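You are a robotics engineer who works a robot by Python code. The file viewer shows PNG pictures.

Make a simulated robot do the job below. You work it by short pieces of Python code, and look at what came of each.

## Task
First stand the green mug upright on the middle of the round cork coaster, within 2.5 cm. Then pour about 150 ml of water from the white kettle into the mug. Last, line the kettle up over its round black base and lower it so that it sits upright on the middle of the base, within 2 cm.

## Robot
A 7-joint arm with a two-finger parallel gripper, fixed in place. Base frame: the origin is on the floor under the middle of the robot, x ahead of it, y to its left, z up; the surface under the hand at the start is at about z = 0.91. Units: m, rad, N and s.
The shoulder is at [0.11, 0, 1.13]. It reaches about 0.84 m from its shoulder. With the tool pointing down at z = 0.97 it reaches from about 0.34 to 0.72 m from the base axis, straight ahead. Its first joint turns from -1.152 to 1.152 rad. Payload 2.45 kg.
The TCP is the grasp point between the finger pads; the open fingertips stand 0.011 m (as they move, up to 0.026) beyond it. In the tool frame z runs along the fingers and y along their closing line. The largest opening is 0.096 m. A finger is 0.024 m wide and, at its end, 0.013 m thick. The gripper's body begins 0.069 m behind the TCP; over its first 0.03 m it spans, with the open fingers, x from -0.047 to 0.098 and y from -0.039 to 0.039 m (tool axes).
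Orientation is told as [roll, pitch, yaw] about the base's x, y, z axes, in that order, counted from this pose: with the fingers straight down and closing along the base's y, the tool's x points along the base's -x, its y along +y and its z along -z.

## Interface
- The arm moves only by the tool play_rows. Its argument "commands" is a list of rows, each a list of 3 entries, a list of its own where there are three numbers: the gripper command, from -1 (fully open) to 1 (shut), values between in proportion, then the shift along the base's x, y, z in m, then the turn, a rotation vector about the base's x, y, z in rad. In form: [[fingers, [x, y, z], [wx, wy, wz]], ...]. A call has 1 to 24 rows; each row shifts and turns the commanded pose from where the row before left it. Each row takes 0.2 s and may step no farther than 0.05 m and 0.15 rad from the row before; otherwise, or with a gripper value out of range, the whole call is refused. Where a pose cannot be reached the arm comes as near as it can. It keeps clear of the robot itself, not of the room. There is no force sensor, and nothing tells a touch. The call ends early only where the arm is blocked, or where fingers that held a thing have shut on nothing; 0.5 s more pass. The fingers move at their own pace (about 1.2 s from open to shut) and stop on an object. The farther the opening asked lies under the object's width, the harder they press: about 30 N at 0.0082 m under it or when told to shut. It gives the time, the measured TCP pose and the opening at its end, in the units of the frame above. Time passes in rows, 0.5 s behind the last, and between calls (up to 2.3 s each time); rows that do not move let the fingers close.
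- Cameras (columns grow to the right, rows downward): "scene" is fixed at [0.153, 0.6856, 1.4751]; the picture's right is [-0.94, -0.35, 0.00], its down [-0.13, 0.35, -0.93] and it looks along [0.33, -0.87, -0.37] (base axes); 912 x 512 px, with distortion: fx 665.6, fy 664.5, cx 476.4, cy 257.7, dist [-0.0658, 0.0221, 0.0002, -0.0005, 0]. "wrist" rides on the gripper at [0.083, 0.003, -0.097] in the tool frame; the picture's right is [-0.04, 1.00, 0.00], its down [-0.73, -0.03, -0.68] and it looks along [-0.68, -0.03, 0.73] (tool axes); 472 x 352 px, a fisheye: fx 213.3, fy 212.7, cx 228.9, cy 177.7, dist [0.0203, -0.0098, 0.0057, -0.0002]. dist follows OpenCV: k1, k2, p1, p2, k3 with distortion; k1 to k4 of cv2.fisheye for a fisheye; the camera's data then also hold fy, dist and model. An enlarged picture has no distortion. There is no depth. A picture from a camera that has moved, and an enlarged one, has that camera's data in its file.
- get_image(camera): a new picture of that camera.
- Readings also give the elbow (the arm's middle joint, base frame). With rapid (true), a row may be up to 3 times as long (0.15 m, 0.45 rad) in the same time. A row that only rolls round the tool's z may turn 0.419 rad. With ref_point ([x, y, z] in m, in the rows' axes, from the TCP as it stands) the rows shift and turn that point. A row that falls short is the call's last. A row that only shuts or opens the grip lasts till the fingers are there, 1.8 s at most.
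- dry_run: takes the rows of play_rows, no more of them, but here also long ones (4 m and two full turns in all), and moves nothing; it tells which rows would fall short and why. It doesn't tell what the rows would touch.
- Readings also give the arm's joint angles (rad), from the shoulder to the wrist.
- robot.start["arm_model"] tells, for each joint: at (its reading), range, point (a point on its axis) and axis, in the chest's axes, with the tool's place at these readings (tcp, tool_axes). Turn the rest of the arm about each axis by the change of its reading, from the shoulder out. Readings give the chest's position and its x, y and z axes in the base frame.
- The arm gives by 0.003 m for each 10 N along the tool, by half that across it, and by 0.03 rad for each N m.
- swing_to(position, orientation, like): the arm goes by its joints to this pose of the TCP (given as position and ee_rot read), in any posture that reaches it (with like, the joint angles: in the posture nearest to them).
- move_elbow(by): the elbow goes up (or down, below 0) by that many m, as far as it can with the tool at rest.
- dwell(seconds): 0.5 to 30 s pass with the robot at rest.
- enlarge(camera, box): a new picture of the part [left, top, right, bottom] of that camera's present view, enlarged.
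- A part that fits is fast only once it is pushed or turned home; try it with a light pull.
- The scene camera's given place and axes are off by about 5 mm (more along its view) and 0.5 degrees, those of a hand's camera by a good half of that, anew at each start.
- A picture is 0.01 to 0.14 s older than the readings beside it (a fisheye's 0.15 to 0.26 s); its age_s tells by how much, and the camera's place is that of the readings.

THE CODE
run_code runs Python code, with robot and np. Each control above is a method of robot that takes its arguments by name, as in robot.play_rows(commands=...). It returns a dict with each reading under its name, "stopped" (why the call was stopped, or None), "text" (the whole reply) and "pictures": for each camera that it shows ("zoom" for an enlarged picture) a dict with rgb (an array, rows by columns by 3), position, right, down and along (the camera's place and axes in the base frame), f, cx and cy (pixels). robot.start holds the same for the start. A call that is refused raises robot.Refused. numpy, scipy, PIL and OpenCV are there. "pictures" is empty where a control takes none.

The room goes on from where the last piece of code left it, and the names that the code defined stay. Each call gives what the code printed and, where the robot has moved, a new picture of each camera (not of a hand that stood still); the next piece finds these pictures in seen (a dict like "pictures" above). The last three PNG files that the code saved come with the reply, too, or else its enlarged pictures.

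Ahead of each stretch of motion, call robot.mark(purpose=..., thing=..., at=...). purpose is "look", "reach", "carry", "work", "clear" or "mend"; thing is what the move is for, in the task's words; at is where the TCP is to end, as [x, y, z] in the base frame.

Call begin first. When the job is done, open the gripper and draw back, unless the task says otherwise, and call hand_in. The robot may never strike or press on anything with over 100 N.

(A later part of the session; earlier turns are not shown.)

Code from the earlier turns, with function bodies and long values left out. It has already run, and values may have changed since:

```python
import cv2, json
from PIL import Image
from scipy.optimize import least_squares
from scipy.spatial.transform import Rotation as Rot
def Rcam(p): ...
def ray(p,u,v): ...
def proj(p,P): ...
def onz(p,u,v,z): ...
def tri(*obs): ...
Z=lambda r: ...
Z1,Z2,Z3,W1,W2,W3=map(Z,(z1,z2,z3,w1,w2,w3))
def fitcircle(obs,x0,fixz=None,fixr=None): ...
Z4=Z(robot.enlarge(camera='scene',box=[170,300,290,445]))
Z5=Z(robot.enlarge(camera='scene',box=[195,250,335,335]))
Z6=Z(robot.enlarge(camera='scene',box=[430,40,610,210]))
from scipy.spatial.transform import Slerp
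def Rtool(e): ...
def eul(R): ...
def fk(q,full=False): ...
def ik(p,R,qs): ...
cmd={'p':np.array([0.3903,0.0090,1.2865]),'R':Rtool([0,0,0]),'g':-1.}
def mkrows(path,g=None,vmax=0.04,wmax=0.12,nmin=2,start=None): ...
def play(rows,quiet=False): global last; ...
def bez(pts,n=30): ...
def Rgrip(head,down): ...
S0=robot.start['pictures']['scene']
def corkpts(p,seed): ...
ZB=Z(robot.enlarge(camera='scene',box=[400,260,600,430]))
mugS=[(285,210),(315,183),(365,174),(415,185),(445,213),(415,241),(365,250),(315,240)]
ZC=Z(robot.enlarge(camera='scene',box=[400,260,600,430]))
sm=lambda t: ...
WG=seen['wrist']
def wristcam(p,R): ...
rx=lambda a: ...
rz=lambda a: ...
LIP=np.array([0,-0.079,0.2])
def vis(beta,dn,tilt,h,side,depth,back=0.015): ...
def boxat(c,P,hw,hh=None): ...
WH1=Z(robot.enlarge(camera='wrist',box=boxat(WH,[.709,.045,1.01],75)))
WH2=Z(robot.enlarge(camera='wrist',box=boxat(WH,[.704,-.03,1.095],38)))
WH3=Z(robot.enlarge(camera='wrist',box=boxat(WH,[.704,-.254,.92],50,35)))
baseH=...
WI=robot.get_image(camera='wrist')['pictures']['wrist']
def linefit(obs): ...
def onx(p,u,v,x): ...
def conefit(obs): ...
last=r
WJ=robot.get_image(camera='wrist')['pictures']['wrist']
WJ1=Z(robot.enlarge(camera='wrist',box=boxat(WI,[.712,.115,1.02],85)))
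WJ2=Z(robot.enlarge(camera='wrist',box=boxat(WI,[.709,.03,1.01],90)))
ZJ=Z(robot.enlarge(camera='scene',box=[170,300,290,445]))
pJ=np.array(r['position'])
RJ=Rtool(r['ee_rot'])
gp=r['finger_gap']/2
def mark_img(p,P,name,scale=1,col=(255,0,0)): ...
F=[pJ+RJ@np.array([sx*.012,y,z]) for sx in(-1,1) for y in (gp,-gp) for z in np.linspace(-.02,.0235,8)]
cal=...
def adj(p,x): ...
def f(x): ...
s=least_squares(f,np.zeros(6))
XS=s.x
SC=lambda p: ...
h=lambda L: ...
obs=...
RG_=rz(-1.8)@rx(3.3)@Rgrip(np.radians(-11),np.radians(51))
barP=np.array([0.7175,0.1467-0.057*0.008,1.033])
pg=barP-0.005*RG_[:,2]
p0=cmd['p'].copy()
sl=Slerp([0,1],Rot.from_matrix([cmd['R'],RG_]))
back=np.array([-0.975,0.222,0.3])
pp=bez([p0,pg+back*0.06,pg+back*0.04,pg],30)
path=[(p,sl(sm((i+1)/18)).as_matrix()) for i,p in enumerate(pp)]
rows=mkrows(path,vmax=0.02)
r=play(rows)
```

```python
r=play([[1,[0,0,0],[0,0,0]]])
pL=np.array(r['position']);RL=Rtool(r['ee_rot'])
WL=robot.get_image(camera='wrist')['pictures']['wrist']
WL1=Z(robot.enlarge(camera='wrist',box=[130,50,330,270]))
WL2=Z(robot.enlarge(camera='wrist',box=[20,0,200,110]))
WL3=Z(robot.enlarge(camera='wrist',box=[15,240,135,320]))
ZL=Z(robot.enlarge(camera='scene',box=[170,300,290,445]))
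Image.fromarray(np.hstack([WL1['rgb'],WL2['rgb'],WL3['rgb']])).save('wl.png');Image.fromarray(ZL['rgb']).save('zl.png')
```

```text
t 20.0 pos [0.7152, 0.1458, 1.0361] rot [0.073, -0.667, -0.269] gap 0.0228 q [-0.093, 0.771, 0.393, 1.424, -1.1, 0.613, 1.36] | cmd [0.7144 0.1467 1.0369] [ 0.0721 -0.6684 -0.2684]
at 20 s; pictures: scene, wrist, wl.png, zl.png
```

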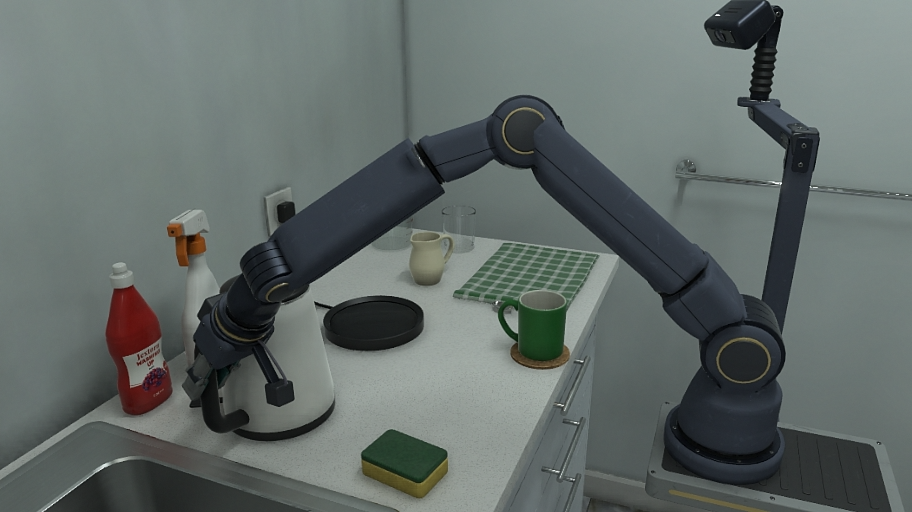

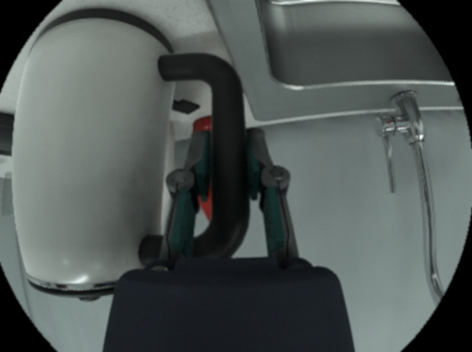

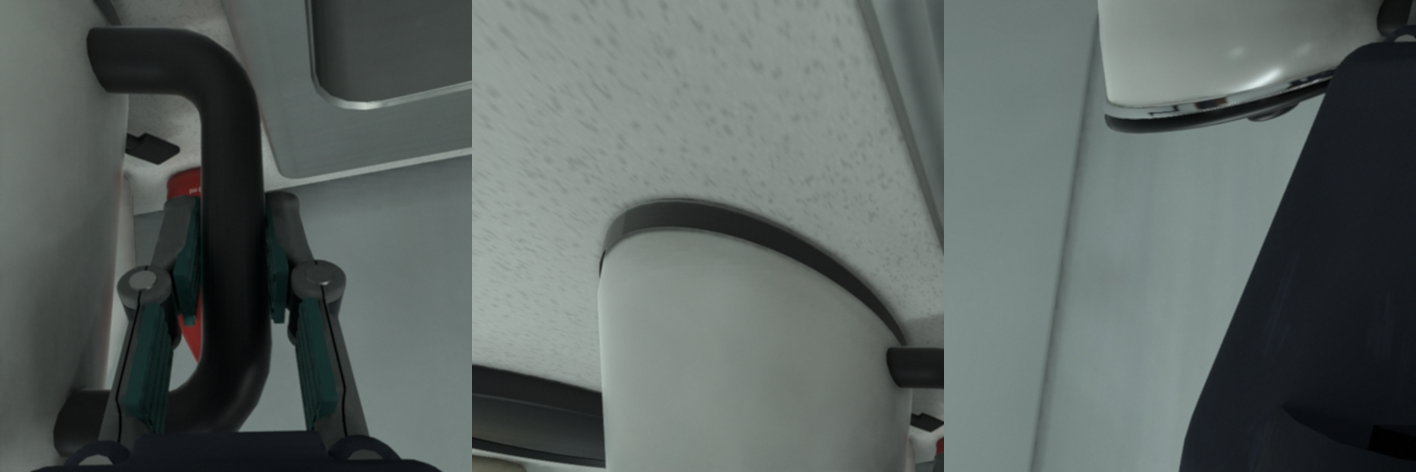

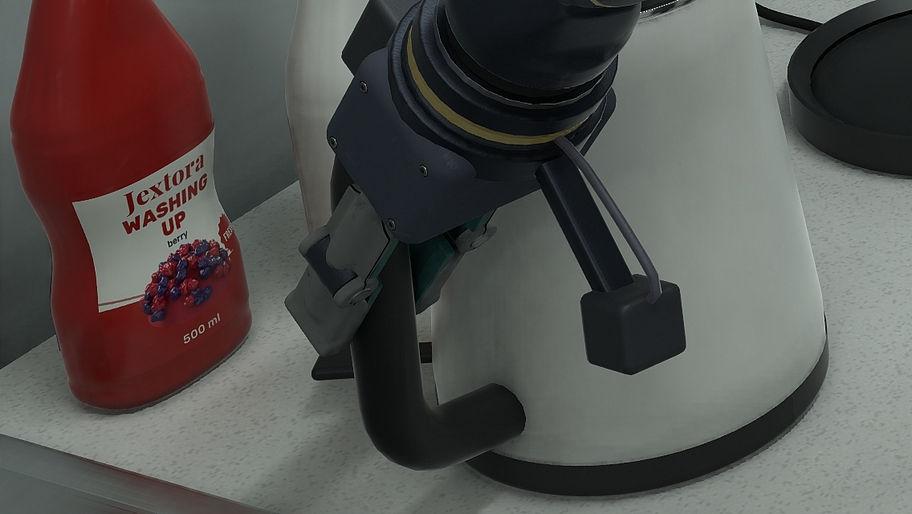

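```python
robot.mark(purpose='carry',thing='white kettle',at=(cmd['p']+[-0.003,0,0.035]).tolist())
r=play(mkrows([(cmd['p']+[-0.003,0,0.035],rx(-2)@cmd['R'])],vmax=0.01))
WM=robot.get_image(camera='wrist')['pictures']['wrist']
WM1=Z(robot.enlarge(camera='wrist',box=[130,50,330,270]))
WM2=Z(robot.enlarge(camera='wrist',box=[20,0,200,110]))
WM3=Z(robot.enlarge(camera='wrist',box=[15,240,135,320]))
ZM=Z(robot.enlarge(camera='scene',box=[170,270,350,460]))
Image.fromarray(np.hstack([WM1['rgb'],WM2['rgb'],WM3['rgb']])).save('wm.png');Image.fromarray(ZM['rgb']).save('zm.png')
```

```text
t 21.9 pos [0.7124, 0.1467, 1.0732] rot [0.041, -0.672, -0.254] gap 0.0271 q [-0.086, 0.724, 0.428, 1.389, -1.031, 0.702, 1.269] | cmd [0.7114 0.1467 1.0719] [ 0.0289 -0.6772 -0.2415]
at 22 s; pictures: scene, wrist, wm.png, zm.png
```

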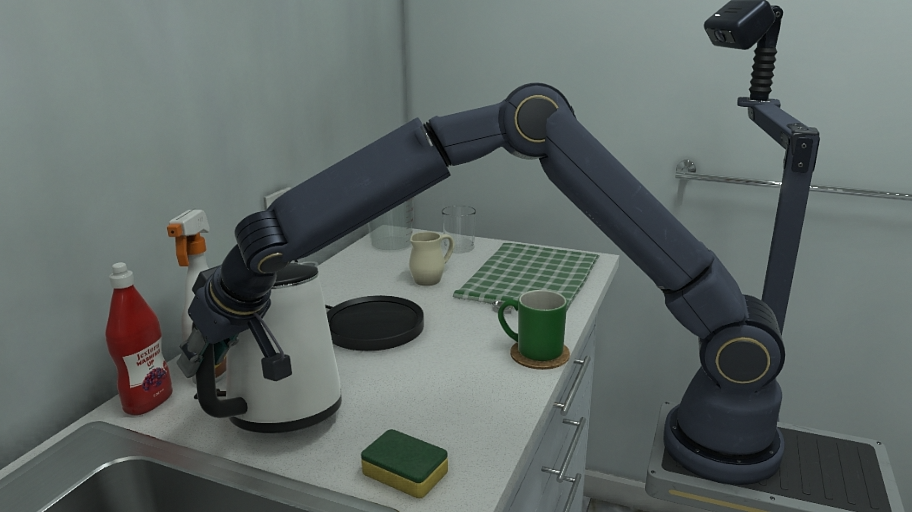

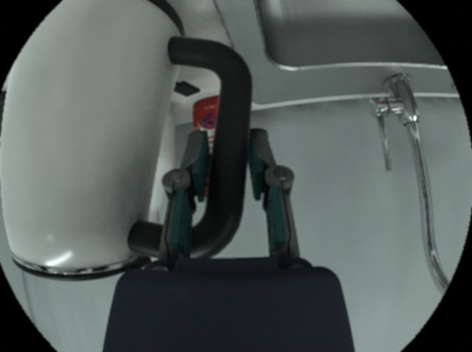

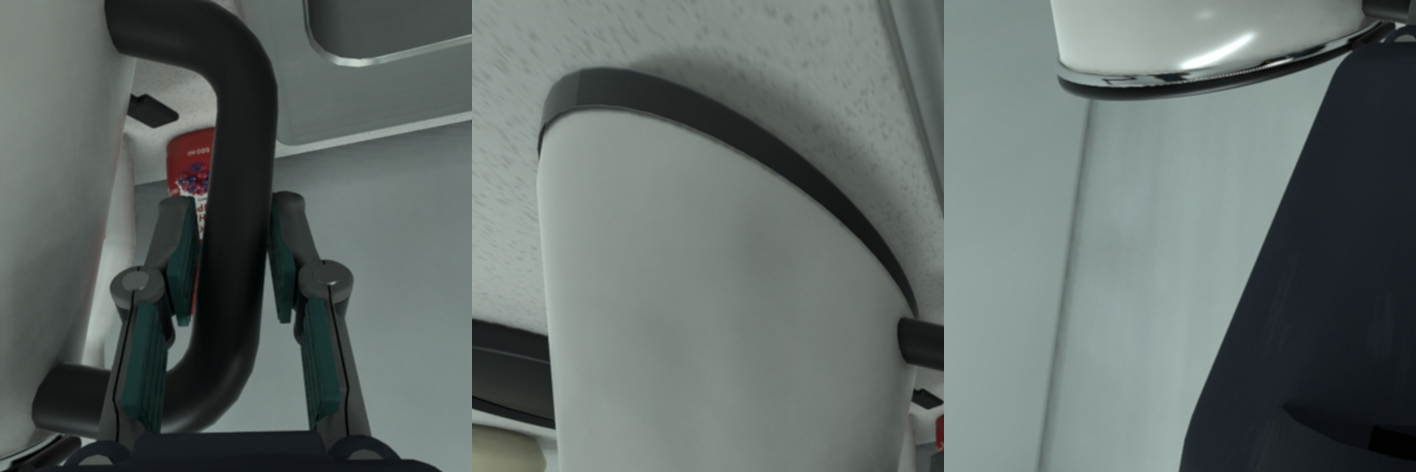

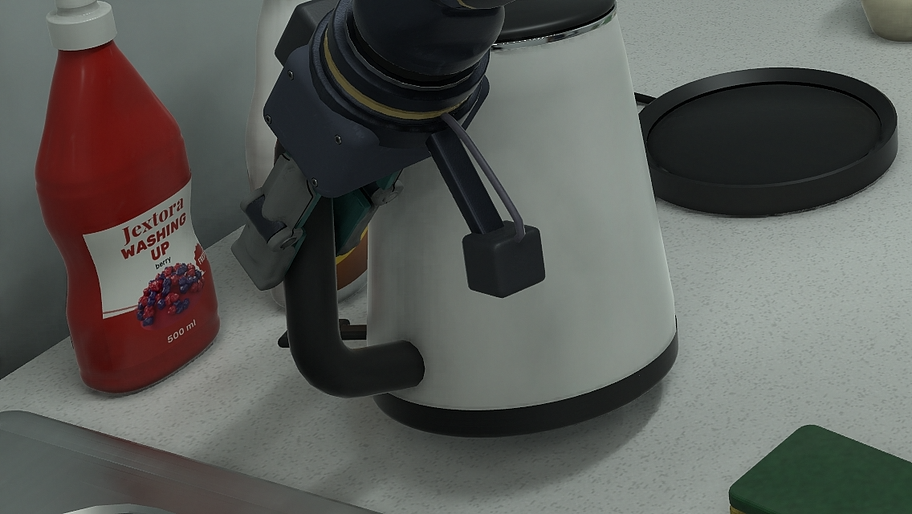

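```python
from scipy.ndimage import map_coordinates, gaussian_filter
KP=dict(zf=.019,rf=.078,zr=.195,rr=.060,hb0=.044,hb1=.055,hyb=.1285,hyt=.1215,ht1=.185,ht0=.182,hr=.0112,zl=.2005,rl=.060)
def handle_line(k):
    A=np.array([.079,k['hb0']]);B=np.array([k['hyb'],k['hb1']]);C=np.array([k['hyt'],k['ht1']]);E=np.array([.064,k['ht0']])
    un=lambda v:v/np.linalg.norm(v);c=0.026;L=[]
    seg=lambda a,b,n:[a+(b-a)*t for t in np.linspace(0,1,n,endpoint=False)]
    cor=lambda a,b,c_:[(1-t)**2*a+2*t*(1-t)*b+t*t*c_ for t in np.linspace(0,1,6,endpoint=False)]
    B0=B+un(A-B)*c;B1=B+un(C-B)*c;C0=C+un(B-C)*c;C1=C+un(E-C)*c
    L=seg(A+un(B-A)*.004,B0,4)+cor(B0,B,B1)+seg(B1,C0,14)+cor(C0,C,C1)+seg(C1,E,6)
    L=np.array(L);return np.c_[0*L[:,0],L]
def kedges(k,C):
    """edges in kettle frame seen from C: points, 3D direction toward the brighter side, kind"""
    P=[];N=[];T=[]
    sl_=(k['rr']-k['rf'])/(k['zr']-k['zf']);rc=k['rf']+sl_*(C[2]-k['zf']);d=np.hypot(C[0],C[1]);a0=np.arctan2(C[1],C[0]);da=np.arccos(np.clip(rc/d,-1,1))
    for a in a0+np.linspace(-.93,.93,30)*da:
        P.append([k['rf']*np.cos(a),k['rf']*np.sin(a),k['zf']]);N.append([0,0,1]);T.append([-np.sin(a),np.cos(a),0])
    for a in a0+np.linspace(-.9,.9,20)*da:
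        P.append([k['rl']*np.cos(a),k['rl']*np.sin(a),k['zl']]);N.append([0,0,-1]);T.append([-np.sin(a),np.cos(a),0])
    kind=[0]*30+[1]*20
    for a in (a0-da,a0+da):
        for z in np.linspace(.035,.17,12):
            r_=k['rf']+sl_*(z-k['zf']);P.append([r_*np.cos(a),r_*np.sin(a),z]);N.append([np.cos(a),np.sin(a),0]);T.append([sl_*np.cos(a),sl_*np.sin(a),1]);kind.append(2)
    H=handle_line(k);Tg=np.gradient(H,axis=0)
    for hp,t in zip(H,Tg):
        t=t/np.linalg.norm(t);v=hp-C;n=np.cross(t,v);n/=np.linalg.norm(n)
        for s_ in(-1,1):P.append(hp+s_*n*k['hr']);N.append(s_*n);T.append(t);kind.append(3)
    return np.array(P),np.array(N,float),np.array(T,float),np.array(kind)
def grip_occl(Pw,C,tp,tR,gap):
    occ=np.zeros(len(Pw),bool);d=C-Pw;L=np.linalg.norm(d,axis=1);d=d/L[:,None]
    for s_ in np.arange(0,.4,.003):
        Q=(Pw+d*np.minimum(s_,L-.035)[:,None]-tp)@tR;x,y,z=Q.T;ay=abs(y)
        occ|=(abs(x)<.018)&(ay>gap/2-.002)&(ay<gap/2+.021)&(z<.029)&(z>-.075)
        occ|=(x>-.05)&(x<.042)&(ay<.043)&(z<-.068)&(z>-.27)
        occ|=(x>.03)&(x<.115)&(ay<.018)&(z<-.09)&(z>-.15)&(L>.35)
    return occ
def body_occl(Pk,Ck):
    occ=np.zeros(len(Pk),bool);d=Ck-Pk;d/=np.linalg.norm(d,axis=1)[:,None]
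    for s_ in np.arange(.005,.25,.005):
        Q=Pk+d*s_;occ|=(Q[:,2]>0)&(Q[:,2]<.2)&(np.hypot(Q[:,0],Q[:,1])<np.interp(Q[:,2],[.019,.195],[.075,.057]))
    return occ
def kfit(views,o,Rk,k=KP,free=(),ranges=(.008,.005,.003,.002),draw=None):
    """views: (pic, tcp, Rtool, gap, weight)"""
    k=dict(k);G=[gaussian_filter(np.log(v[0]['rgb'].astype(float).max(2)+15),.7) for v in views]
    for rg in ranges:
        M=[]
        for (p,tp,tR,gap,w),g in zip(views,G):
            Ck=Rk.T@(p['position']-o);P,N,T,kind=kedges(k,Ck);Pw=P@Rk.T+o
            uv=proj(p,Pw);t2=proj(p,Pw+T@Rk.T*1e-4)-uv;n2=np.c_[-t2[:,1],t2[:,0]];n2/=np.linalg.norm(n2,axis=1)[:,None]
            nn=((proj(p,Pw+N@Rk.T*1e-4)-uv)*n2).sum(1)/1e-4;n2*=np.sign(nn)[:,None];sc=np.maximum(abs(nn),1e-3)
            ok=~grip_occl(Pw,p['position'],tp,tR,gap)&~body_occl(P,Ck)
            ok&=~((kind==1)&(P[:,1]<-.04))
            H_,W_=g.shape;ok&=(uv[:,0]>3)&(uv[:,0]<W_-4)&(uv[:,1]>3)&(uv[:,1]<H_-4)
            if p.get('model')=='fisheye':ok&=np.hypot(uv[:,0]-229,uv[:,1]-178)<238
            ss=np.linspace(-rg,rg,61);X=uv[:,None]+n2[:,None]*(ss[None,:,None]*sc[:,None,None])
            smp=lambda X:map_coordinates(g,[X[...,1],X[...,0]],order=1,mode='nearest')
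            gr=smp(X+n2[:,None]*.8)-smp(X-n2[:,None]*.8);gr[kind==2]=abs(gr[kind==2])
            j=(gr*(1-.4*(ss/rg)**2)).argmax(1);ii=np.arange(len(j));ok&=(gr[ii,j]>np.where(kind==2,.04,.08))&(j>0)&(j<60)
            M.append((p,ok,X[ii,j],n2,sc,w*np.where(kind==1,.5,1)))
        def un(x):
            kk=dict(k)
            for i,n in enumerate(free):kk[n]=k[n]+x[6+i]
            Rn=Rot.from_rotvec(x[3:6]).as_matrix()@Rk;c=np.array([0,.06,.1])
            return o+Rk@c-Rn@c+x[:3],Rn,kk
        def f(x):
            o2,R2,kk=un(x);res=[]
            for p,ok,tg,n2,sc,w in M:
                P=kedges(kk,R2.T@(p['position']-o2))[0];res.append((w*((proj(p,P@R2.T+o2)-tg)*n2).sum(1)/sc)[ok])
            return np.r_[np.concatenate(res),x[:3]*.02,x[3:6]*.002,x[6:]*.1]
        s=least_squares(f,np.zeros(6+len(free)),loss='cauchy',f_scale=rg/5,x_scale=.01,max_nfev=25);o,Rk,k=un(s.x)
    if draw:
        ims=[]
        for p,ok,tg,n2,sc,w in M:
            im=p['rgb'].copy();P=kedges(k,Rk.T@(p['position']-o))[0]
            for (u,v),b in zip(proj(p,P@Rk.T+o),ok):
                if abs(u)<4000 and abs(v)<4000:cv2.circle(im,(int(round(u)),int(round(v))),1,(255,0,0) if b else (0,120,255),-1)
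            ims.append(np.pad(im,((0,514-im.shape[0]),(0,0),(0,0))))
        Image.fromarray(np.hstack(ims)).save(draw)
    return o,Rk,k,(float(np.median(abs(s.fun))),[int(m[1].sum()) for m in M])
far=(np.array([0,0,5.]),np.eye(3),.09)
o,Rk,KP2,e=kfit([(WJ,pJ,RJ,.0457,1),(SC(Z2),*far,1),(WL,pL,RL,.0228,1)],np.array([.7135,.022,.905]),rz(-1.8),free=[n for n in KP if n not in('zf','zr')],ranges=(.005,.003,.002),draw='k0.png')
print(o,Rot.from_matrix(Rk).as_euler('xyz',degrees=True),{a:round(b,4) for a,b in KP2.items()},e)
oS,RS=o,Rk
```

```text
[0.7142 0.0219 0.9064] [-0.0539 -0.2526 -2.0611] {'zf': 0.019, 'rf': np.float64(0.0794), 'zr': 0.195, 'rr': np.float64(0.0603), 'hb0': np.float64(0.0389), 'hb1': np.float64(0.053), 'hyb': np.float64(0.1286), 'hyt': np.float64(0.1202), 'ht1': np.float64(0.1814), 'ht0': np.float64(0.1823), 'hr': np.float64(0.0107), 'zl': np.float64(0.1984), 'rl': np.float64(0.0591)} (0.00020130686319739507, [111, 131, 70])
at 22 s; pictures: k0.png
```

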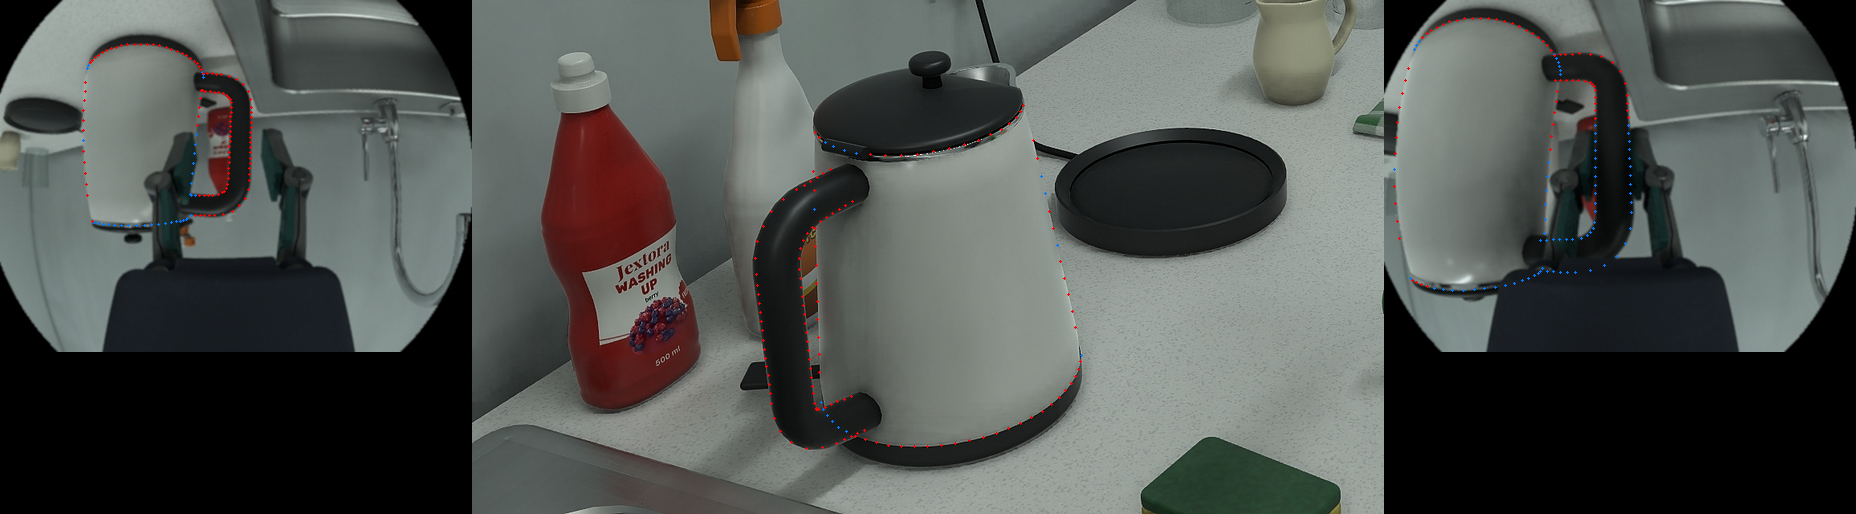

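```python
pM=np.array(last['position']);RM=Rtool(last['ee_rot'])
GRk=RS.T@(pL+0.005*RL[:,2]-oS);print('grip point in kettle',GRk)
Ri=rz(-9)@rx(5);oi=pM+0.005*RM[:,2]-Ri@(GRk+[0,0,.005])
o,Rk,_,e=kfit([(WM,pM,RM,.027,1),(SC(ZM),pM,RM,.027,1)],oi,Ri,k=KP2,ranges=(.012,.008,.005,.003,.002),draw='k1.png')
def lowest(o,Rk):
    a=np.linspace(0,2*np.pi,73);B=np.c_[.078*np.cos(a),.078*np.sin(a),0*a]@Rk.T+o;return B[B[:,2].argmin()]
print(o,Rot.from_matrix(Rk).as_euler('xyz',degrees=True),e,'lowest',lowest(o,Rk))
print('grip point now',Rk.T@(pM+0.005*RM[:,2]-o))
print('turn in grip',np.degrees(Rot.from_matrix(RL@RM.T@Rk@RS.T).as_rotvec()))
print('arm give',Rot.from_matrix(RM@cmd['R'].T).as_rotvec())
```

```text
grip point in kettle [0.0002 0.1234 0.1259]
[0.6895 0.0402 0.9285] [ 6.0116  4.1309 -8.1185] (0.0001532908361996031, [67, 78]) lowest [ 0.7242 -0.029   0.9186]
grip point now [0.0006 0.1228 0.1291]
turn in grip [ 7.8876  3.8273 -5.9229]
arm give [ 0.0105  0.0027 -0.0049]
at 22 s; pictures: k1.png
```

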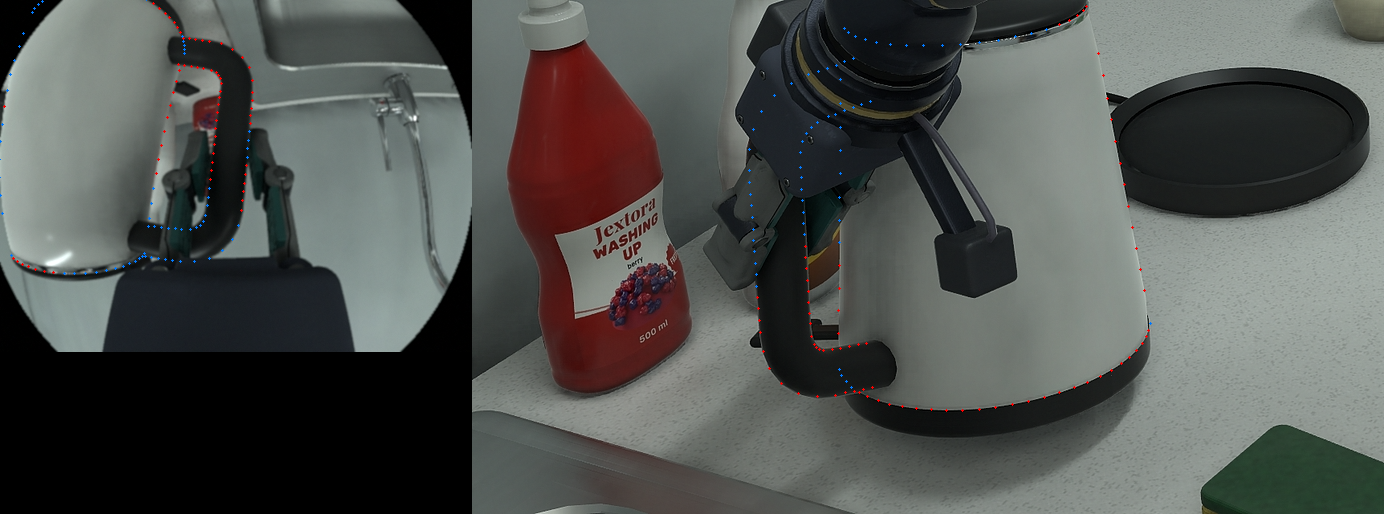

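```python
hand={'o':RM.T@(o-pM),'R':RM.T@Rk}
def track(name='k.png',ranges=(.008,.005,.003,.002),hw=130,scene=True):
    global Wn,Zn,oK,RK_,pT,RT
    pT=np.array(last['position']);RT=Rtool(last['ee_rot'])
    oi=pT+RT@hand['o'];Ri=RT@hand['R']
    Wn=robot.get_image(camera='wrist')['pictures']['wrist']
    Zn=SC(Z(robot.enlarge(camera='scene',box=boxat(SC(S0),oi+Ri@[0,.02,.1],hw,hw*.85))))
    g=last['finger_gap']
    oK,RK_,_,e=kfit([(Wn,pT,RT,g,1)]+([(Zn,pT,RT,g,1)] if scene else []),oi,Ri,k=KP2,ranges=ranges,draw=name)
    ch=np.degrees(Rot.from_matrix(Ri.T@RK_).as_rotvec())
    hand['o']=RT.T@(oK-pT);hand['R']=RT.T@RK_
    print('kettle',oK,'tilt,side,yaw',Rot.from_matrix(RK_).as_euler('xyz',degrees=True).round(1),'lowest',lowest(oK,RK_),'lip',oK+RK_@LIP,e)
    print('  grip pt',RK_.T@(pT+0.005*RT[:,2]-oK),'change in hand',ch.round(1),'gap',g)
LIP=np.array([0,-0.079,0.1985])
last=robot.dwell(seconds=1.5);print(last['position'],last['ee_rot'],last['finger_gap'])
track()
```

```text
[0.7125, 0.1466, 1.073] [0.03, -0.674, -0.245] 0.0271
kettle [0.6878 0.0412 0.9307] tilt,side,yaw [ 5.9  4.1 -8.3] lowest [ 0.7223 -0.0281  0.921 ] lip [ 0.6869 -0.0587  1.1196] (0.00021740905410148474, [58, 77])
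  grip pt [0.0024 0.1214 0.1271] change in hand [ 0.4 -0.  -0.3] gap 0.0271
at 23 s; pictures: scene, wrist, k.png
```

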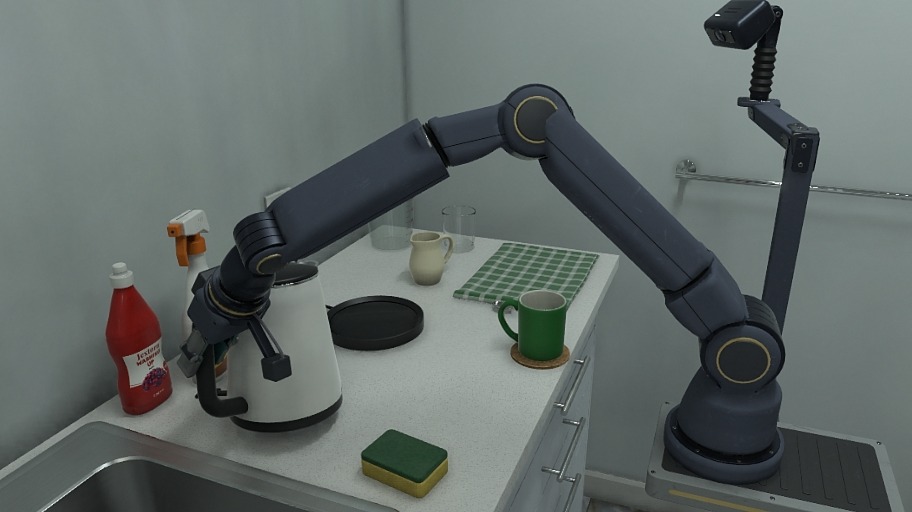

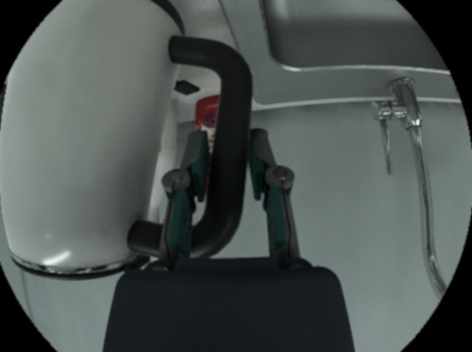

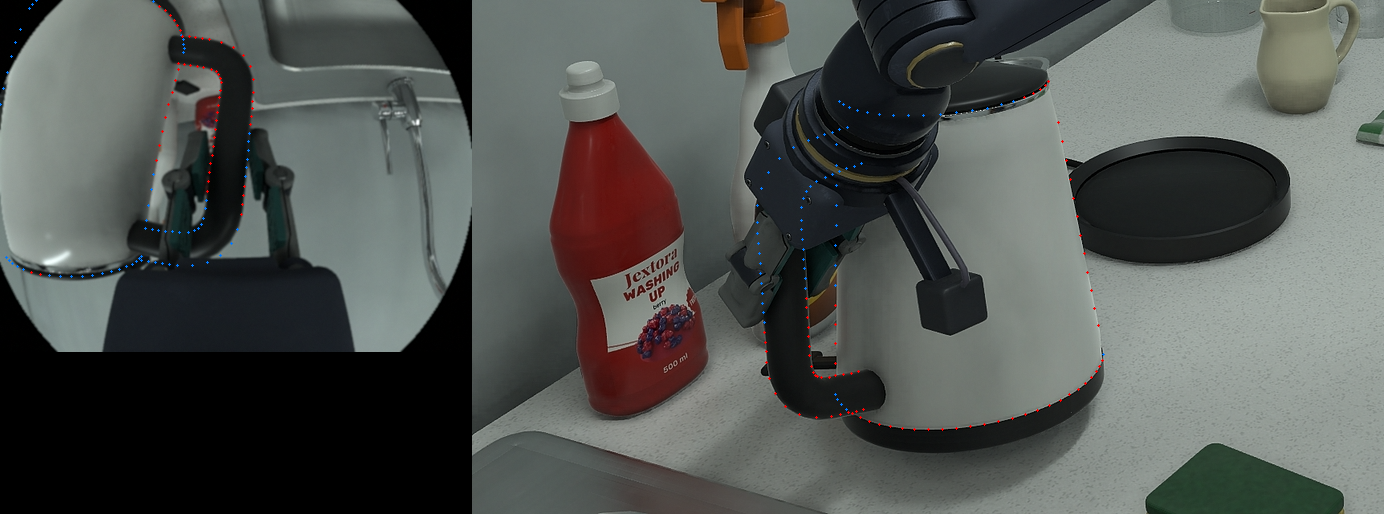

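```python
print('slip px',cv2.phaseCorrelate(WM['rgb'][215:290,30:160,1].astype(np.float32),Wn['rgb'][215:290,30:160,1].astype(np.float32)))
hand={'o':RM.T@(o-pM),'R':RM.T@Rk}
ZN=SC(Z(robot.enlarge(camera='scene',box=[470,275,610,385])))
mG=[(152,180),(165,152),(195,135),(226,131),(260,136),(288,152),(302,180),(280,217),(228,234),(175,218)]
print('mug by wrist',fitcircle([(WG,mG)],[.4,-.27,1,.04],fixz=1.005))
MUG=np.array([0.403,-0.2703,1.005])
# water kept against tilt
gx,gy,gz=np.meshgrid(np.arange(-.08,.08,.002)+.001,np.arange(-.08,.08,.002)+.001,np.arange(.02,.198,.002)+.001,indexing='ij')
ins=np.hypot(gx,gy)<np.interp(gz,[.019,.198],[.0794,.060])-.003;KV=np.c_[gx[ins],gy[ins],gz[ins]]
def kept(t,lip=np.array([0,-.076,.1985])):
    up=rx(t)[2];return np.clip((lip@up-KV@up)/.002+.5,0,1).sum()*8e-3
print({t:int(kept(t)) for t in range(30,100,5)})
Rrel=rz(13)@cmd['R']
def pourpose(hd,t,back,hmin,clear=.025,side=0):
    R=rz(hd)@rx(t)@Rrel;Rk=R@hand['R'];ok=R@hand['o'];lip=ok+Rk@LIP
    z=max(MUG[2]+hmin,.906+clear+lip[2]-lowest(ok,Rk)[2])
    L=MUG+rz(hd)@[side,back,0];L[2]=z
    return L-lip,R
qn=np.array(last['joint angles'])
for hd in (-35,-50,-65):
    p1,R1=pourpose(hd,25,.02,.04,.035);q=qn
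    sl=Slerp([0,1],Rot.from_matrix([cmd['R'],R1]))
    pth=[(cmd['p']+(p1-cmd['p'])*s_,sl(s_).as_matrix()) for s_ in np.linspace(0,1,8)[1:]]+[pourpose(hd,t,.02,.035) for t in range(30,96,5)]
    print('heading',hd)
    for i,(p,R) in enumerate(pth):
        q,e=ik(p,R,q)
        if i%3==0 or i==len(pth)-1:print('  ',i,p,q.round(2),round(e,3))
    rows=[];pp_,RR=cmd['p'],cmd['R']
    for p,R in pth: rows.append([1,(p-pp_).tolist(),Rot.from_matrix(R@RR.T).as_rotvec().tolist()]);pp_,RR=p,R
    print(robot.dry_run(commands=rows)['text'])
a=np.linspace(0,2*np.pi,40);mark_img(ZN,MUG+np.c_[.04*np.cos(a),.04*np.sin(a),0*a],'zn.png')
```

```text
slip px ((0.19640988829239348, -0.1544368517003818), 0.9174722003701292)
mug by wrist (array([ 0.4042, -0.2731,  1.005 ,  0.041 ]), np.float64(0.0010741690568857737))
{30: 2007, 35: 1886, 40: 1742, 45: 1564, 50: 1341, 55: 1082, 60: 835, 65: 612, 70: 417, 75: 253, 80: 122, 85: 32, 90: 0, 95: 0}
heading -35
   0 [0.6831 0.1156 1.0841] [-0.03  0.58  0.39  1.59 -1.05  0.59  1.39] 0.0
   3 [0.5979 0.0224 1.1207] [ 0.18  0.21  0.34  2.03 -0.94  0.3   1.49] 0.0
   6 [ 0.5128 -0.0708  1.1572] [ 0.1  -0.11 -0.11  2.28  0.35  0.19  0.25] 0.001
   9 [ 0.5021 -0.0862  1.1674] [-0.39 -0.19 -0.75  2.36  1.39  0.26 -0.79] 0.0
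   12 [ 0.4839 -0.1121  1.1825] [-0.35 -0.19 -0.95  2.4   1.62  0.6  -1.02] 0.0
   15 [ 0.4597 -0.1467  1.2181] [-0.33 -0.16 -1.19  2.37  1.59  0.96 -0.93] 0.0
   18 [ 0.4311 -0.1876  1.2415] [-0.04  0.18 -1.27  2.33  1.71  1.62 -0.84] 0.0
   20 [ 0.4105 -0.2171  1.2495] [ 0.24  0.35 -1.15  2.29  1.79  1.93 -0.77] 0.0
every row is in reach
heading -50
   0 [0.6899 0.1106 1.0841] [-0.05  0.6   0.38  1.56 -1.05  0.62  1.41] 0.0
   3 [0.6253 0.0023 1.1207] [ 0.1   0.3   0.26  1.91 -1.04  0.41  1.67] 0.0
   6 [ 0.5607 -0.1061  1.1572] [ 0.35  0.06  0.2   2.1  -0.69  0.25  1.49] 0.0
   9 [ 0.5463 -0.1181  1.1674] [ 0.6  -0.01  0.28  2.24 -1.27 -0.11  2.14] 0.004
   12 [ 0.5221 -0.1384  1.1825] [ 0.7  -0.06  0.17  2.36 -1.07 -0.48  1.99] 0.0
   15 [ 0.4898 -0.1656  1.2181] [ 0.8  -0.09  0.03  2.41 -1.16 -0.82  2.13] 0.0
   18 [ 0.4515 -0.1977  1.2415] [ 0.91 -0.04 -0.11  2.44 -1.19 -1.18  2.2 ] 0.0
   20 [ 0.424  -0.2208  1.2495] [ 0.99  0.05 -0.18  2.45 -1.2  -1.42  2.24] 0.0
every row is in reach
heading -65
   0 [0.6952 0.104  1.0841] [-0.05  0.62  0.36  1.54 -1.06  0.64  1.44] 0.0
   3 [ 0.6465 -0.0243  1.1207] [ 0.07  0.37  0.21  1.81 -1.07  0.51  1.78] 0.0
   6 [ 0.5978 -0.1525  1.1572] [ 0.26  0.22  0.11  1.89 -0.92  0.44  1.86] 0.0
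   9 [ 0.5808 -0.1604  1.1674] [ 0.23  0.12 -0.04  2.08 -1.55  0.14  2.6 ] 0.001
   12 [ 0.5522 -0.1738  1.1825] [ 1.11  0.02  0.75  2.14 -1.85  0.02  2.99] 0.148
   15 [ 0.5139 -0.1916  1.2181] [ 1.11 -0.08  0.49  2.39 -0.65 -0.6   1.87] 0.0
   18 [ 0.4687 -0.2127  1.2415] [ 1.11 -0.1   0.27  2.5  -0.76 -0.95  2.03] 0.0
   20 [ 0.4361 -0.2279  1.2495] [ 1.11 -0.05  0.12  2.56 -0.81 -1.2   2.09] 0.002
every row is in reach
at 23 s; pictures: scene, wrist, zn.png
```

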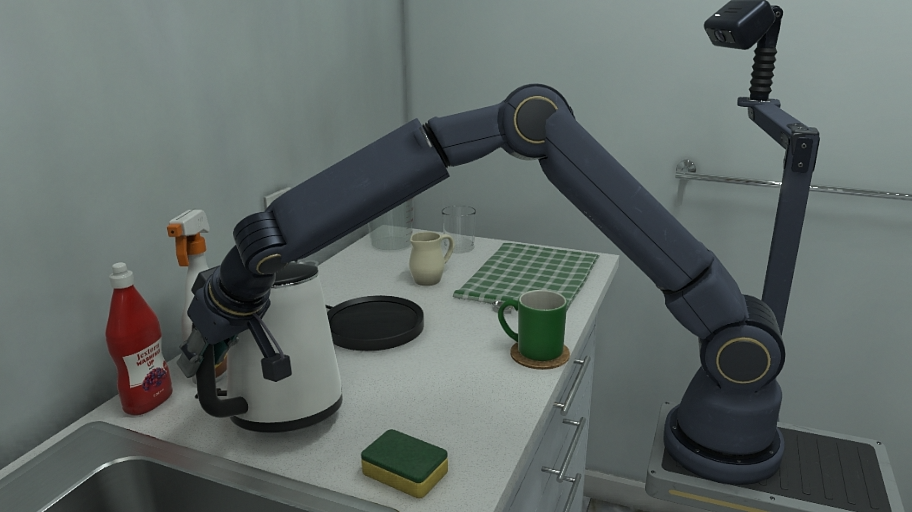

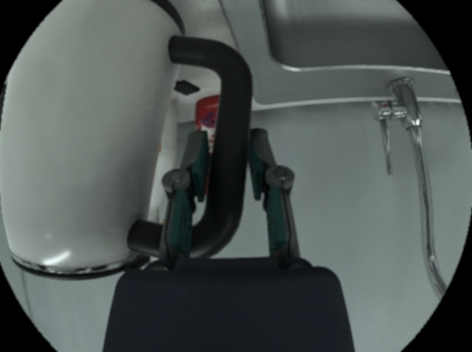

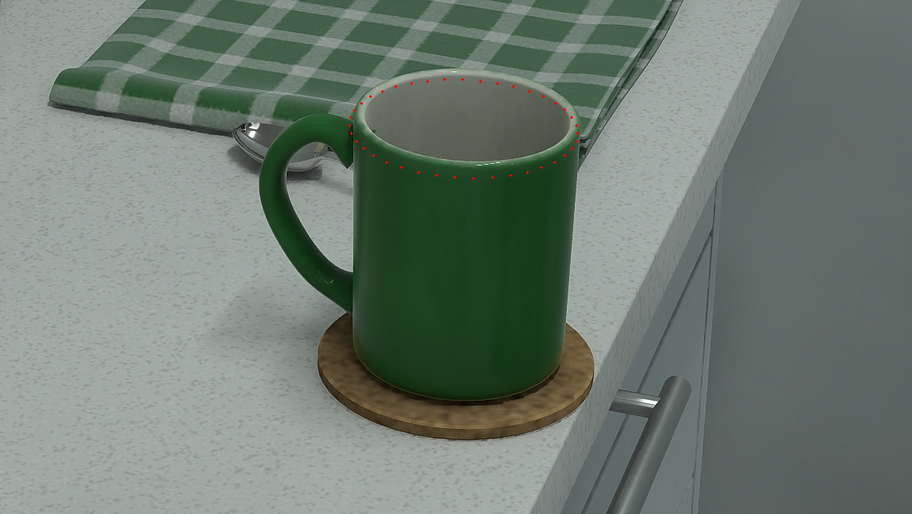

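```python
MUG=np.array([0.403,-0.271,1.0075]);HD=-48
# kettle surface points for clearance checks
a=np.radians(np.arange(0,360,6));KS=np.vstack([np.c_[r_*np.cos(a),r_*np.sin(a),z+0*a] for z in np.linspace(0,.2,41) for r_ in [np.interp(z,[.019,.195],[.0805,.0605])]]+[np.array([[0,-.063-.016*s_,.172+.0265*s_] for s_ in np.linspace(0,1,6)])])
MS=np.vstack([MUG+np.c_[.04*np.cos(a),.04*np.sin(a),-d_+0*a] for d_ in (0,.01,.03,.06)]+[MUG+np.array([[.045,0,-.01],[.058,0,-.01],[.07,0,-.018],[.077,0,-.035],[.072,0,-.06]])])
from scipy.spatial import cKDTree
MT=cKDTree(MS)
def clearance(p,R):
    W=KS@(R@hand['R']).T+p+R@hand['o'];nb=np.hypot(W[:,0]-.71,W[:,1]+.255)<.095
    return round(MT.query(W)[0].min(),3),round(W[:,2].min()-.906,3),(round(W[nb,2].min()-.934,3) if nb.any() else None)
p1,R1=pourpose(HD,25,.02,.04,.045)
p0=cmd['p'].copy();pp=bez([p0,p0+[-.02,-.01,.05],p1+[.05,.06,0],p1],40)
path=[(p,rz(-13+(HD+13)*sm((i+1)/36))@rx(25*sm(((i+1)/40-.3)/.7))@Rrel) for i,p in enumerate(pp)]
print([clearance(*x) for x in path[3::4]])
rows=mkrows(path,vmax=0.022,wmax=0.06);print(len(rows),robot.dry_run(commands=rows)['text'])
robot.mark(purpose='carry',thing='white kettle',at=p1.tolist())
r=play(rows)
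track()
```

```text
[(np.float64(0.281), np.float64(0.028), None), (np.float64(0.259), np.float64(0.042), None), (np.float64(0.23), np.float64(0.056), None), (np.float64(0.201), np.float64(0.064), None), (np.float64(0.174), np.float64(0.064), None), (np.float64(0.146), np.float64(0.06), None), (np.float64(0.119), np.float64(0.054), None), (np.float64(0.093), np.float64(0.049), None), (np.float64(0.069), np.float64(0.045), None), (np.float64(0.047), np.float64(0.044), None)]
18 every row is in reach
t 27.4 pos [0.556, -0.1008, 1.167] rot [0.561, -0.603, -1.179] gap 0.024 q [0.428, 0.024, 0.267, 2.101, -0.541, 0.262, 1.307] | cmd [ 0.5549 -0.1014  1.1672] [ 0.5656 -0.5981 -1.1772]
kettle [ 0.5185 -0.1393  0.9933] tilt,side,yaw [ 25.8   2.3 -40.1] lowest [ 0.4776 -0.1963  0.9591] lip [ 0.4214 -0.2636  1.1374] (0.00015223549805741318, [60, 89])
  grip pt [0.0004 0.1236 0.1295] change in hand [-4.2  1.9  1.1] gap 0.024
at 27 s; pictures: scene, wrist, k.png
```

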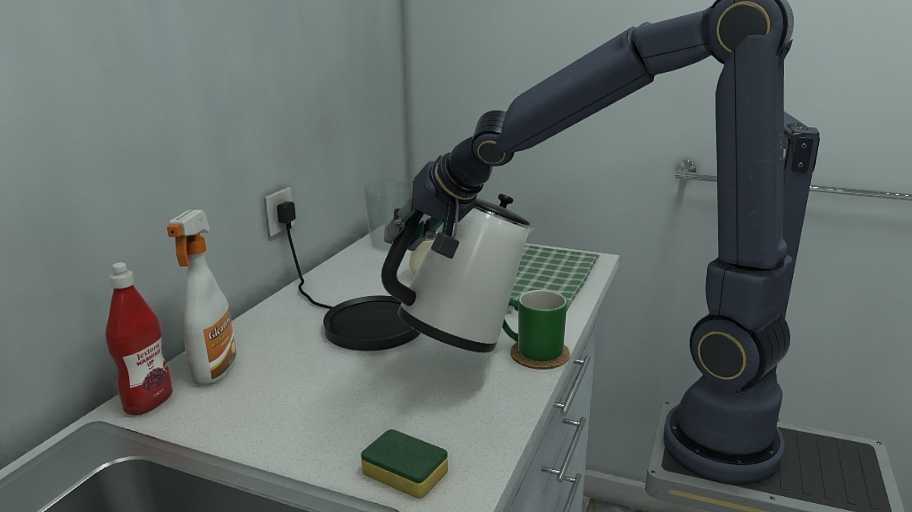

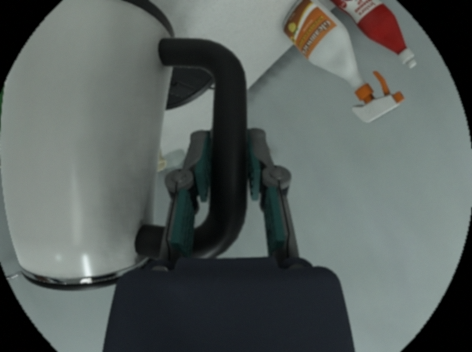

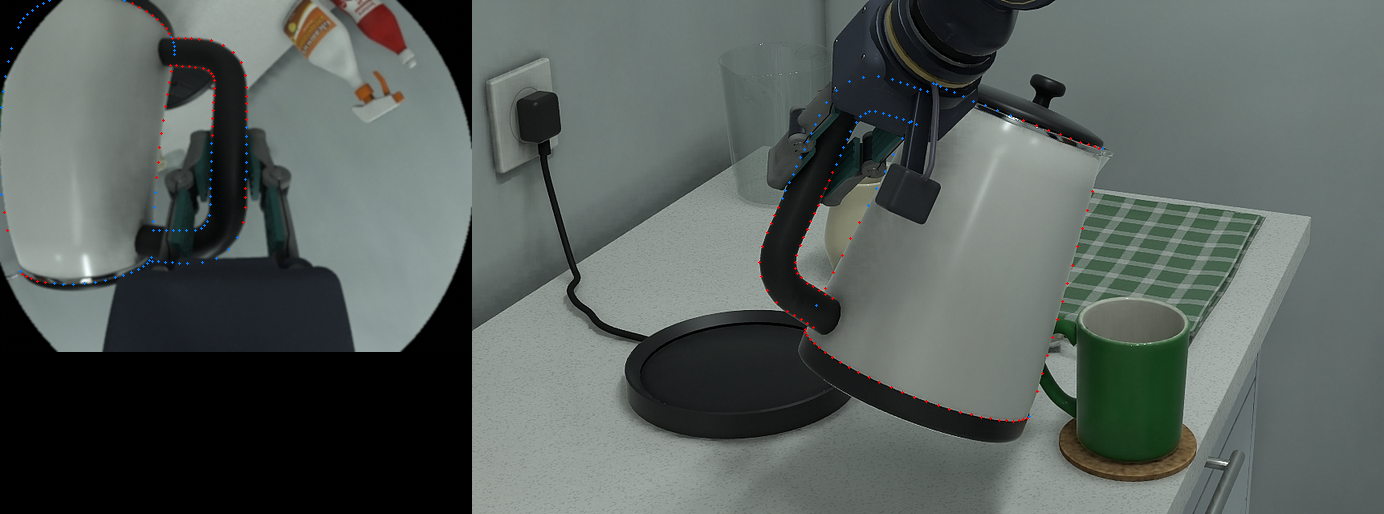

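```python
YAW=-44
def kpose(t,back=.016,hmin=.028,clear=.022,side=0,yaw=None,roll=0):
    yaw=YAW if yaw is None else yaw
    Rk=rz(yaw)@Rot.from_euler('y',roll,degrees=True).as_matrix()@rx(t);R=Rk@hand['R'].T;ok=R@hand['o'];lip=ok+Rk@LIP
    L=MUG+rz(yaw)@[side,back,0];L[2]=max(MUG[2]+hmin,.906+clear+lip[2]-lowest(ok,Rk)[2])
    return L-lip,R
path=[kpose(25.8+(48-25.8)*s_,back=.017,clear=.053-.026*s_,side=.008*(1-s_),yaw=-40+(YAW+40)*s_,roll=2.3*(1-s_)) for s_ in np.linspace(0,1,21)[1:]]
print([tuple(map(lambda v:v and float(v),clearance(*x))) for x in path[3::4]])
print([(t,tuple(map(lambda v:v and float(v),clearance(*kpose(t))))) for t in range(50,90,5)])
rows=mkrows(path,vmax=0.015,wmax=0.045);print(len(rows),robot.dry_run(commands=rows)['text'])
robot.mark(purpose='work',thing='white kettle',at=path[-1][0].tolist())
r=play(rows)
track()
def spout(name='sp.png',box=[480,235,600,335]):
    p=SC(Z(robot.enlarge(camera='scene',box=box)));Image.fromarray(p['rgb']).save(name);return p
sp=spout();print(proj(sp,oK+RK_@LIP))
```

```text
[(0.045, 0.047, None), (0.048, 0.041, None), (0.048, 0.036, None), (0.045, 0.03, None), (0.04, 0.025, None)]
[(50, (0.034, 0.02, None)), (55, (0.028, 0.02, None)), (60, (0.027, 0.029, None)), (65, (0.03, 0.044, None)), (70, (0.032, 0.06, None)), (75, (0.034, 0.077, None)), (80, (0.035, 0.094, None)), (85, (0.036, 0.111, None))]
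11 every row is in reach
t 32.2 pos [0.5409, -0.1217, 1.1744] rot [0.949, -0.42, -1.452] gap 0.0228 q [-1.058, -0.173, -1.316, 2.283, 0.141, -0.103, 0.738] | cmd [ 0.5407 -0.1239  1.1721] [ 0.9571 -0.4214 -1.4521]
kettle [ 0.5484 -0.1159  0.9919] tilt,side,yaw [ 46.1   0.2 -43.3] lowest [ 0.5112 -0.1551  0.9357] lip [ 0.4129 -0.2601  1.0725] (0.00017927691295990567, [62, 88])
  grip pt [0.0013 0.1248 0.1297] change in hand [-1.6  0.6  0.7] gap 0.0228
[[432.4373 156.8545]]
at 32 s; pictures: scene, wrist, k.png, sp.png
```

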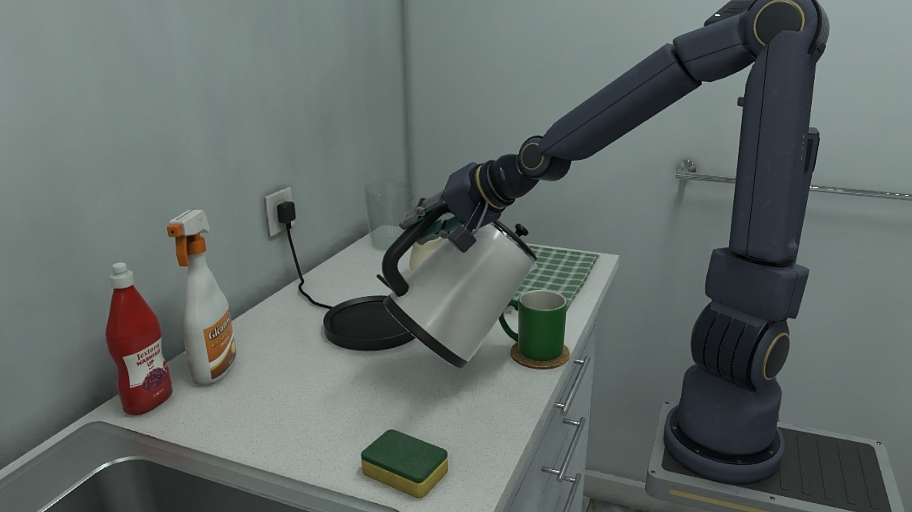

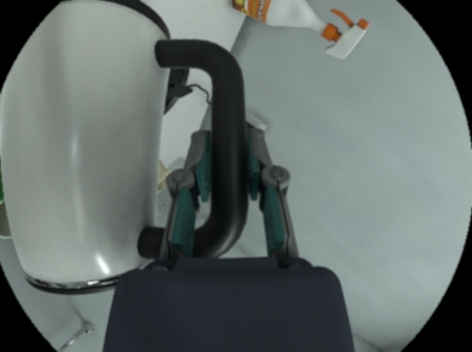

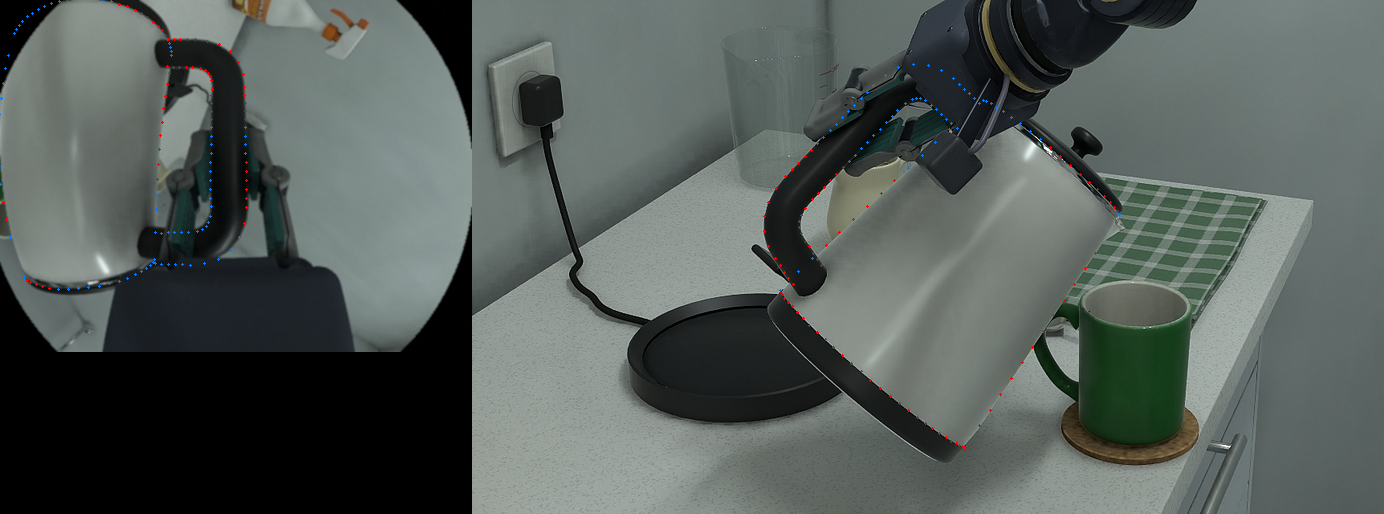

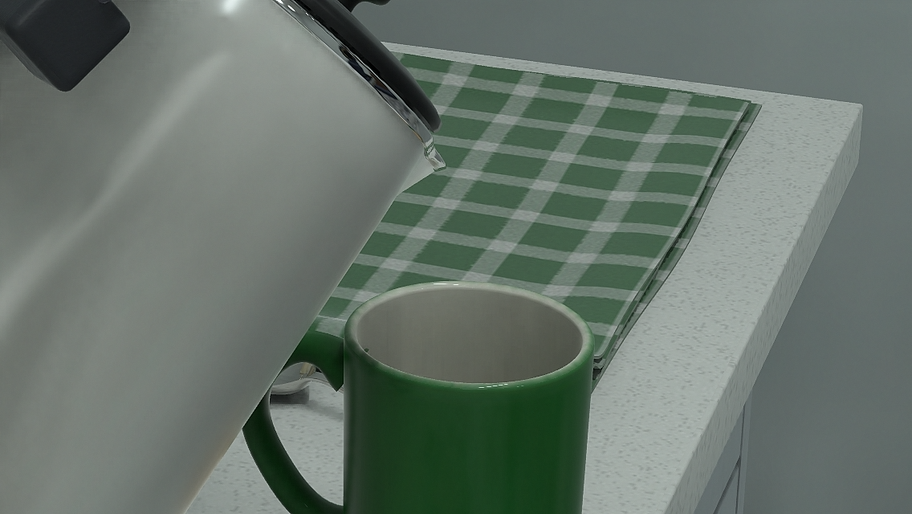

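```python
for bx in ([0,190,40,270],[0,200,16,260]):
    try:
        w=Z(robot.enlarge(camera='wrist',box=bx));print(w['f'],w['cx'],w['cy'],proj(w,MUG))
    except robot.Refused as ex: print(ex)
q=np.array(last['joint angles']);rows=[];pp_,RR=cmd['p'],cmd['R']
for t in range(48,86,2):
    p,R=kpose(t);q,e=ik(p,R,q)
    if t%4==0:print(t,q.round(2),round(e,3))
    rows.append([1,(p-pp_).tolist(),Rot.from_matrix(R@RR.T).as_rotvec().tolist()]);pp_,RR=p,R
d=robot.dry_run(commands=rows);print(d['text'],[k_ for k_ in d])
def vis2(p,R,depth,fov=True):
    c=wristcam(p,R);o=p+R@hand['o'];Rk=R@hand['R']
    a=np.radians(np.arange(0,360,3));P=MUG+np.c_[.0355*np.cos(a),.0355*np.sin(a),-depth+0*a]
    uv=proj(c,P);ok=(uv[:,0]>1)&(np.hypot(uv[:,0]-229,uv[:,1]-178)<240) if fov else np.ones(len(P),bool)
    C=c['position'];t=depth/(C[2]-MUG[2]+depth);E=P+(C-P)*t-MUG;ok&=np.hypot(E[:,0],E[:,1])<.036
    for s in np.linspace(.1,.9,60):
        K=(P+(C-P)*s-o)@Rk;ok&=~((K[:,2]>0)&(K[:,2]<.207)&(np.hypot(K[:,0],K[:,1])<np.interp(K[:,2],[0.019,.195],[.0794,.0603])))
    return int(ok.sum()*3)
for t in (60,70):
  for roll in (0,8,15):
    for side in (0,-.01):
        print(t,roll,side,[[vis2(*kpose(t,back=.02,side=side,roll=roll),d_,fv) for d_ in (.075,.055)] for fv in (True,False)])
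```

```text
228.4 489.7 -18.0 [[138.034   44.0133]]
877.5 1745.9 -139.2 [[394.8189  99.0514]]
48 [-1.11 -0.15 -1.39  2.3  -0.14 -0.16  1.04] 0.002
52 [-1.1  -0.23 -1.4   2.33 -0.16 -0.2   1.05] 0.0
56 [-1.1  -0.31 -1.42  2.36 -0.18 -0.25  1.04] 0.0
60 [-1.05 -0.39 -1.38  2.37 -0.21 -0.26  1.04] 0.0
64 [-1.   -0.48 -1.34  2.38 -0.23 -0.25  1.03] 0.0
68 [-0.96 -0.57 -1.32  2.39 -0.25 -0.25  1.03] 0.0
72 [-0.93 -0.66 -1.31  2.39 -0.27 -0.24  1.03] 0.0
76 [-0.91 -0.75 -1.3   2.39 -0.29 -0.23  1.03] 0.0
80 [-0.89 -0.84 -1.29  2.4  -0.31 -0.21  1.03] 0.0
84 [-0.87 -0.93 -1.29  2.4  -0.33 -0.2   1.03] 0.0
every row is in reach ['stopped', 'text', 'every row is in reach', 'pictures']
60 0 0 [[0, 24], [0, 24]]
60 0 -0.01 [[0, 3], [0, 3]]
60 8 0 [[0, 21], [0, 21]]
60 8 -0.01 [[0, 0], [0, 0]]
60 15 0 [[0, 15], [0, 15]]
60 15 -0.01 [[0, 0], [0, 0]]
70 0 0 [[27, 36], [27, 36]]
70 0 -0.01 [[6, 15], [6, 15]]
70 8 0 [[21, 30], [21, 30]]
70 8 -0.01 [[3, 6], [3, 6]]
70 15 0 [[15, 24], [15, 24]]
70 15 -0.01 [[0, 0], [0, 0]]
at 32 s; pictures: scene, wrist, 104_zoom.png, 105_zoom.png
```

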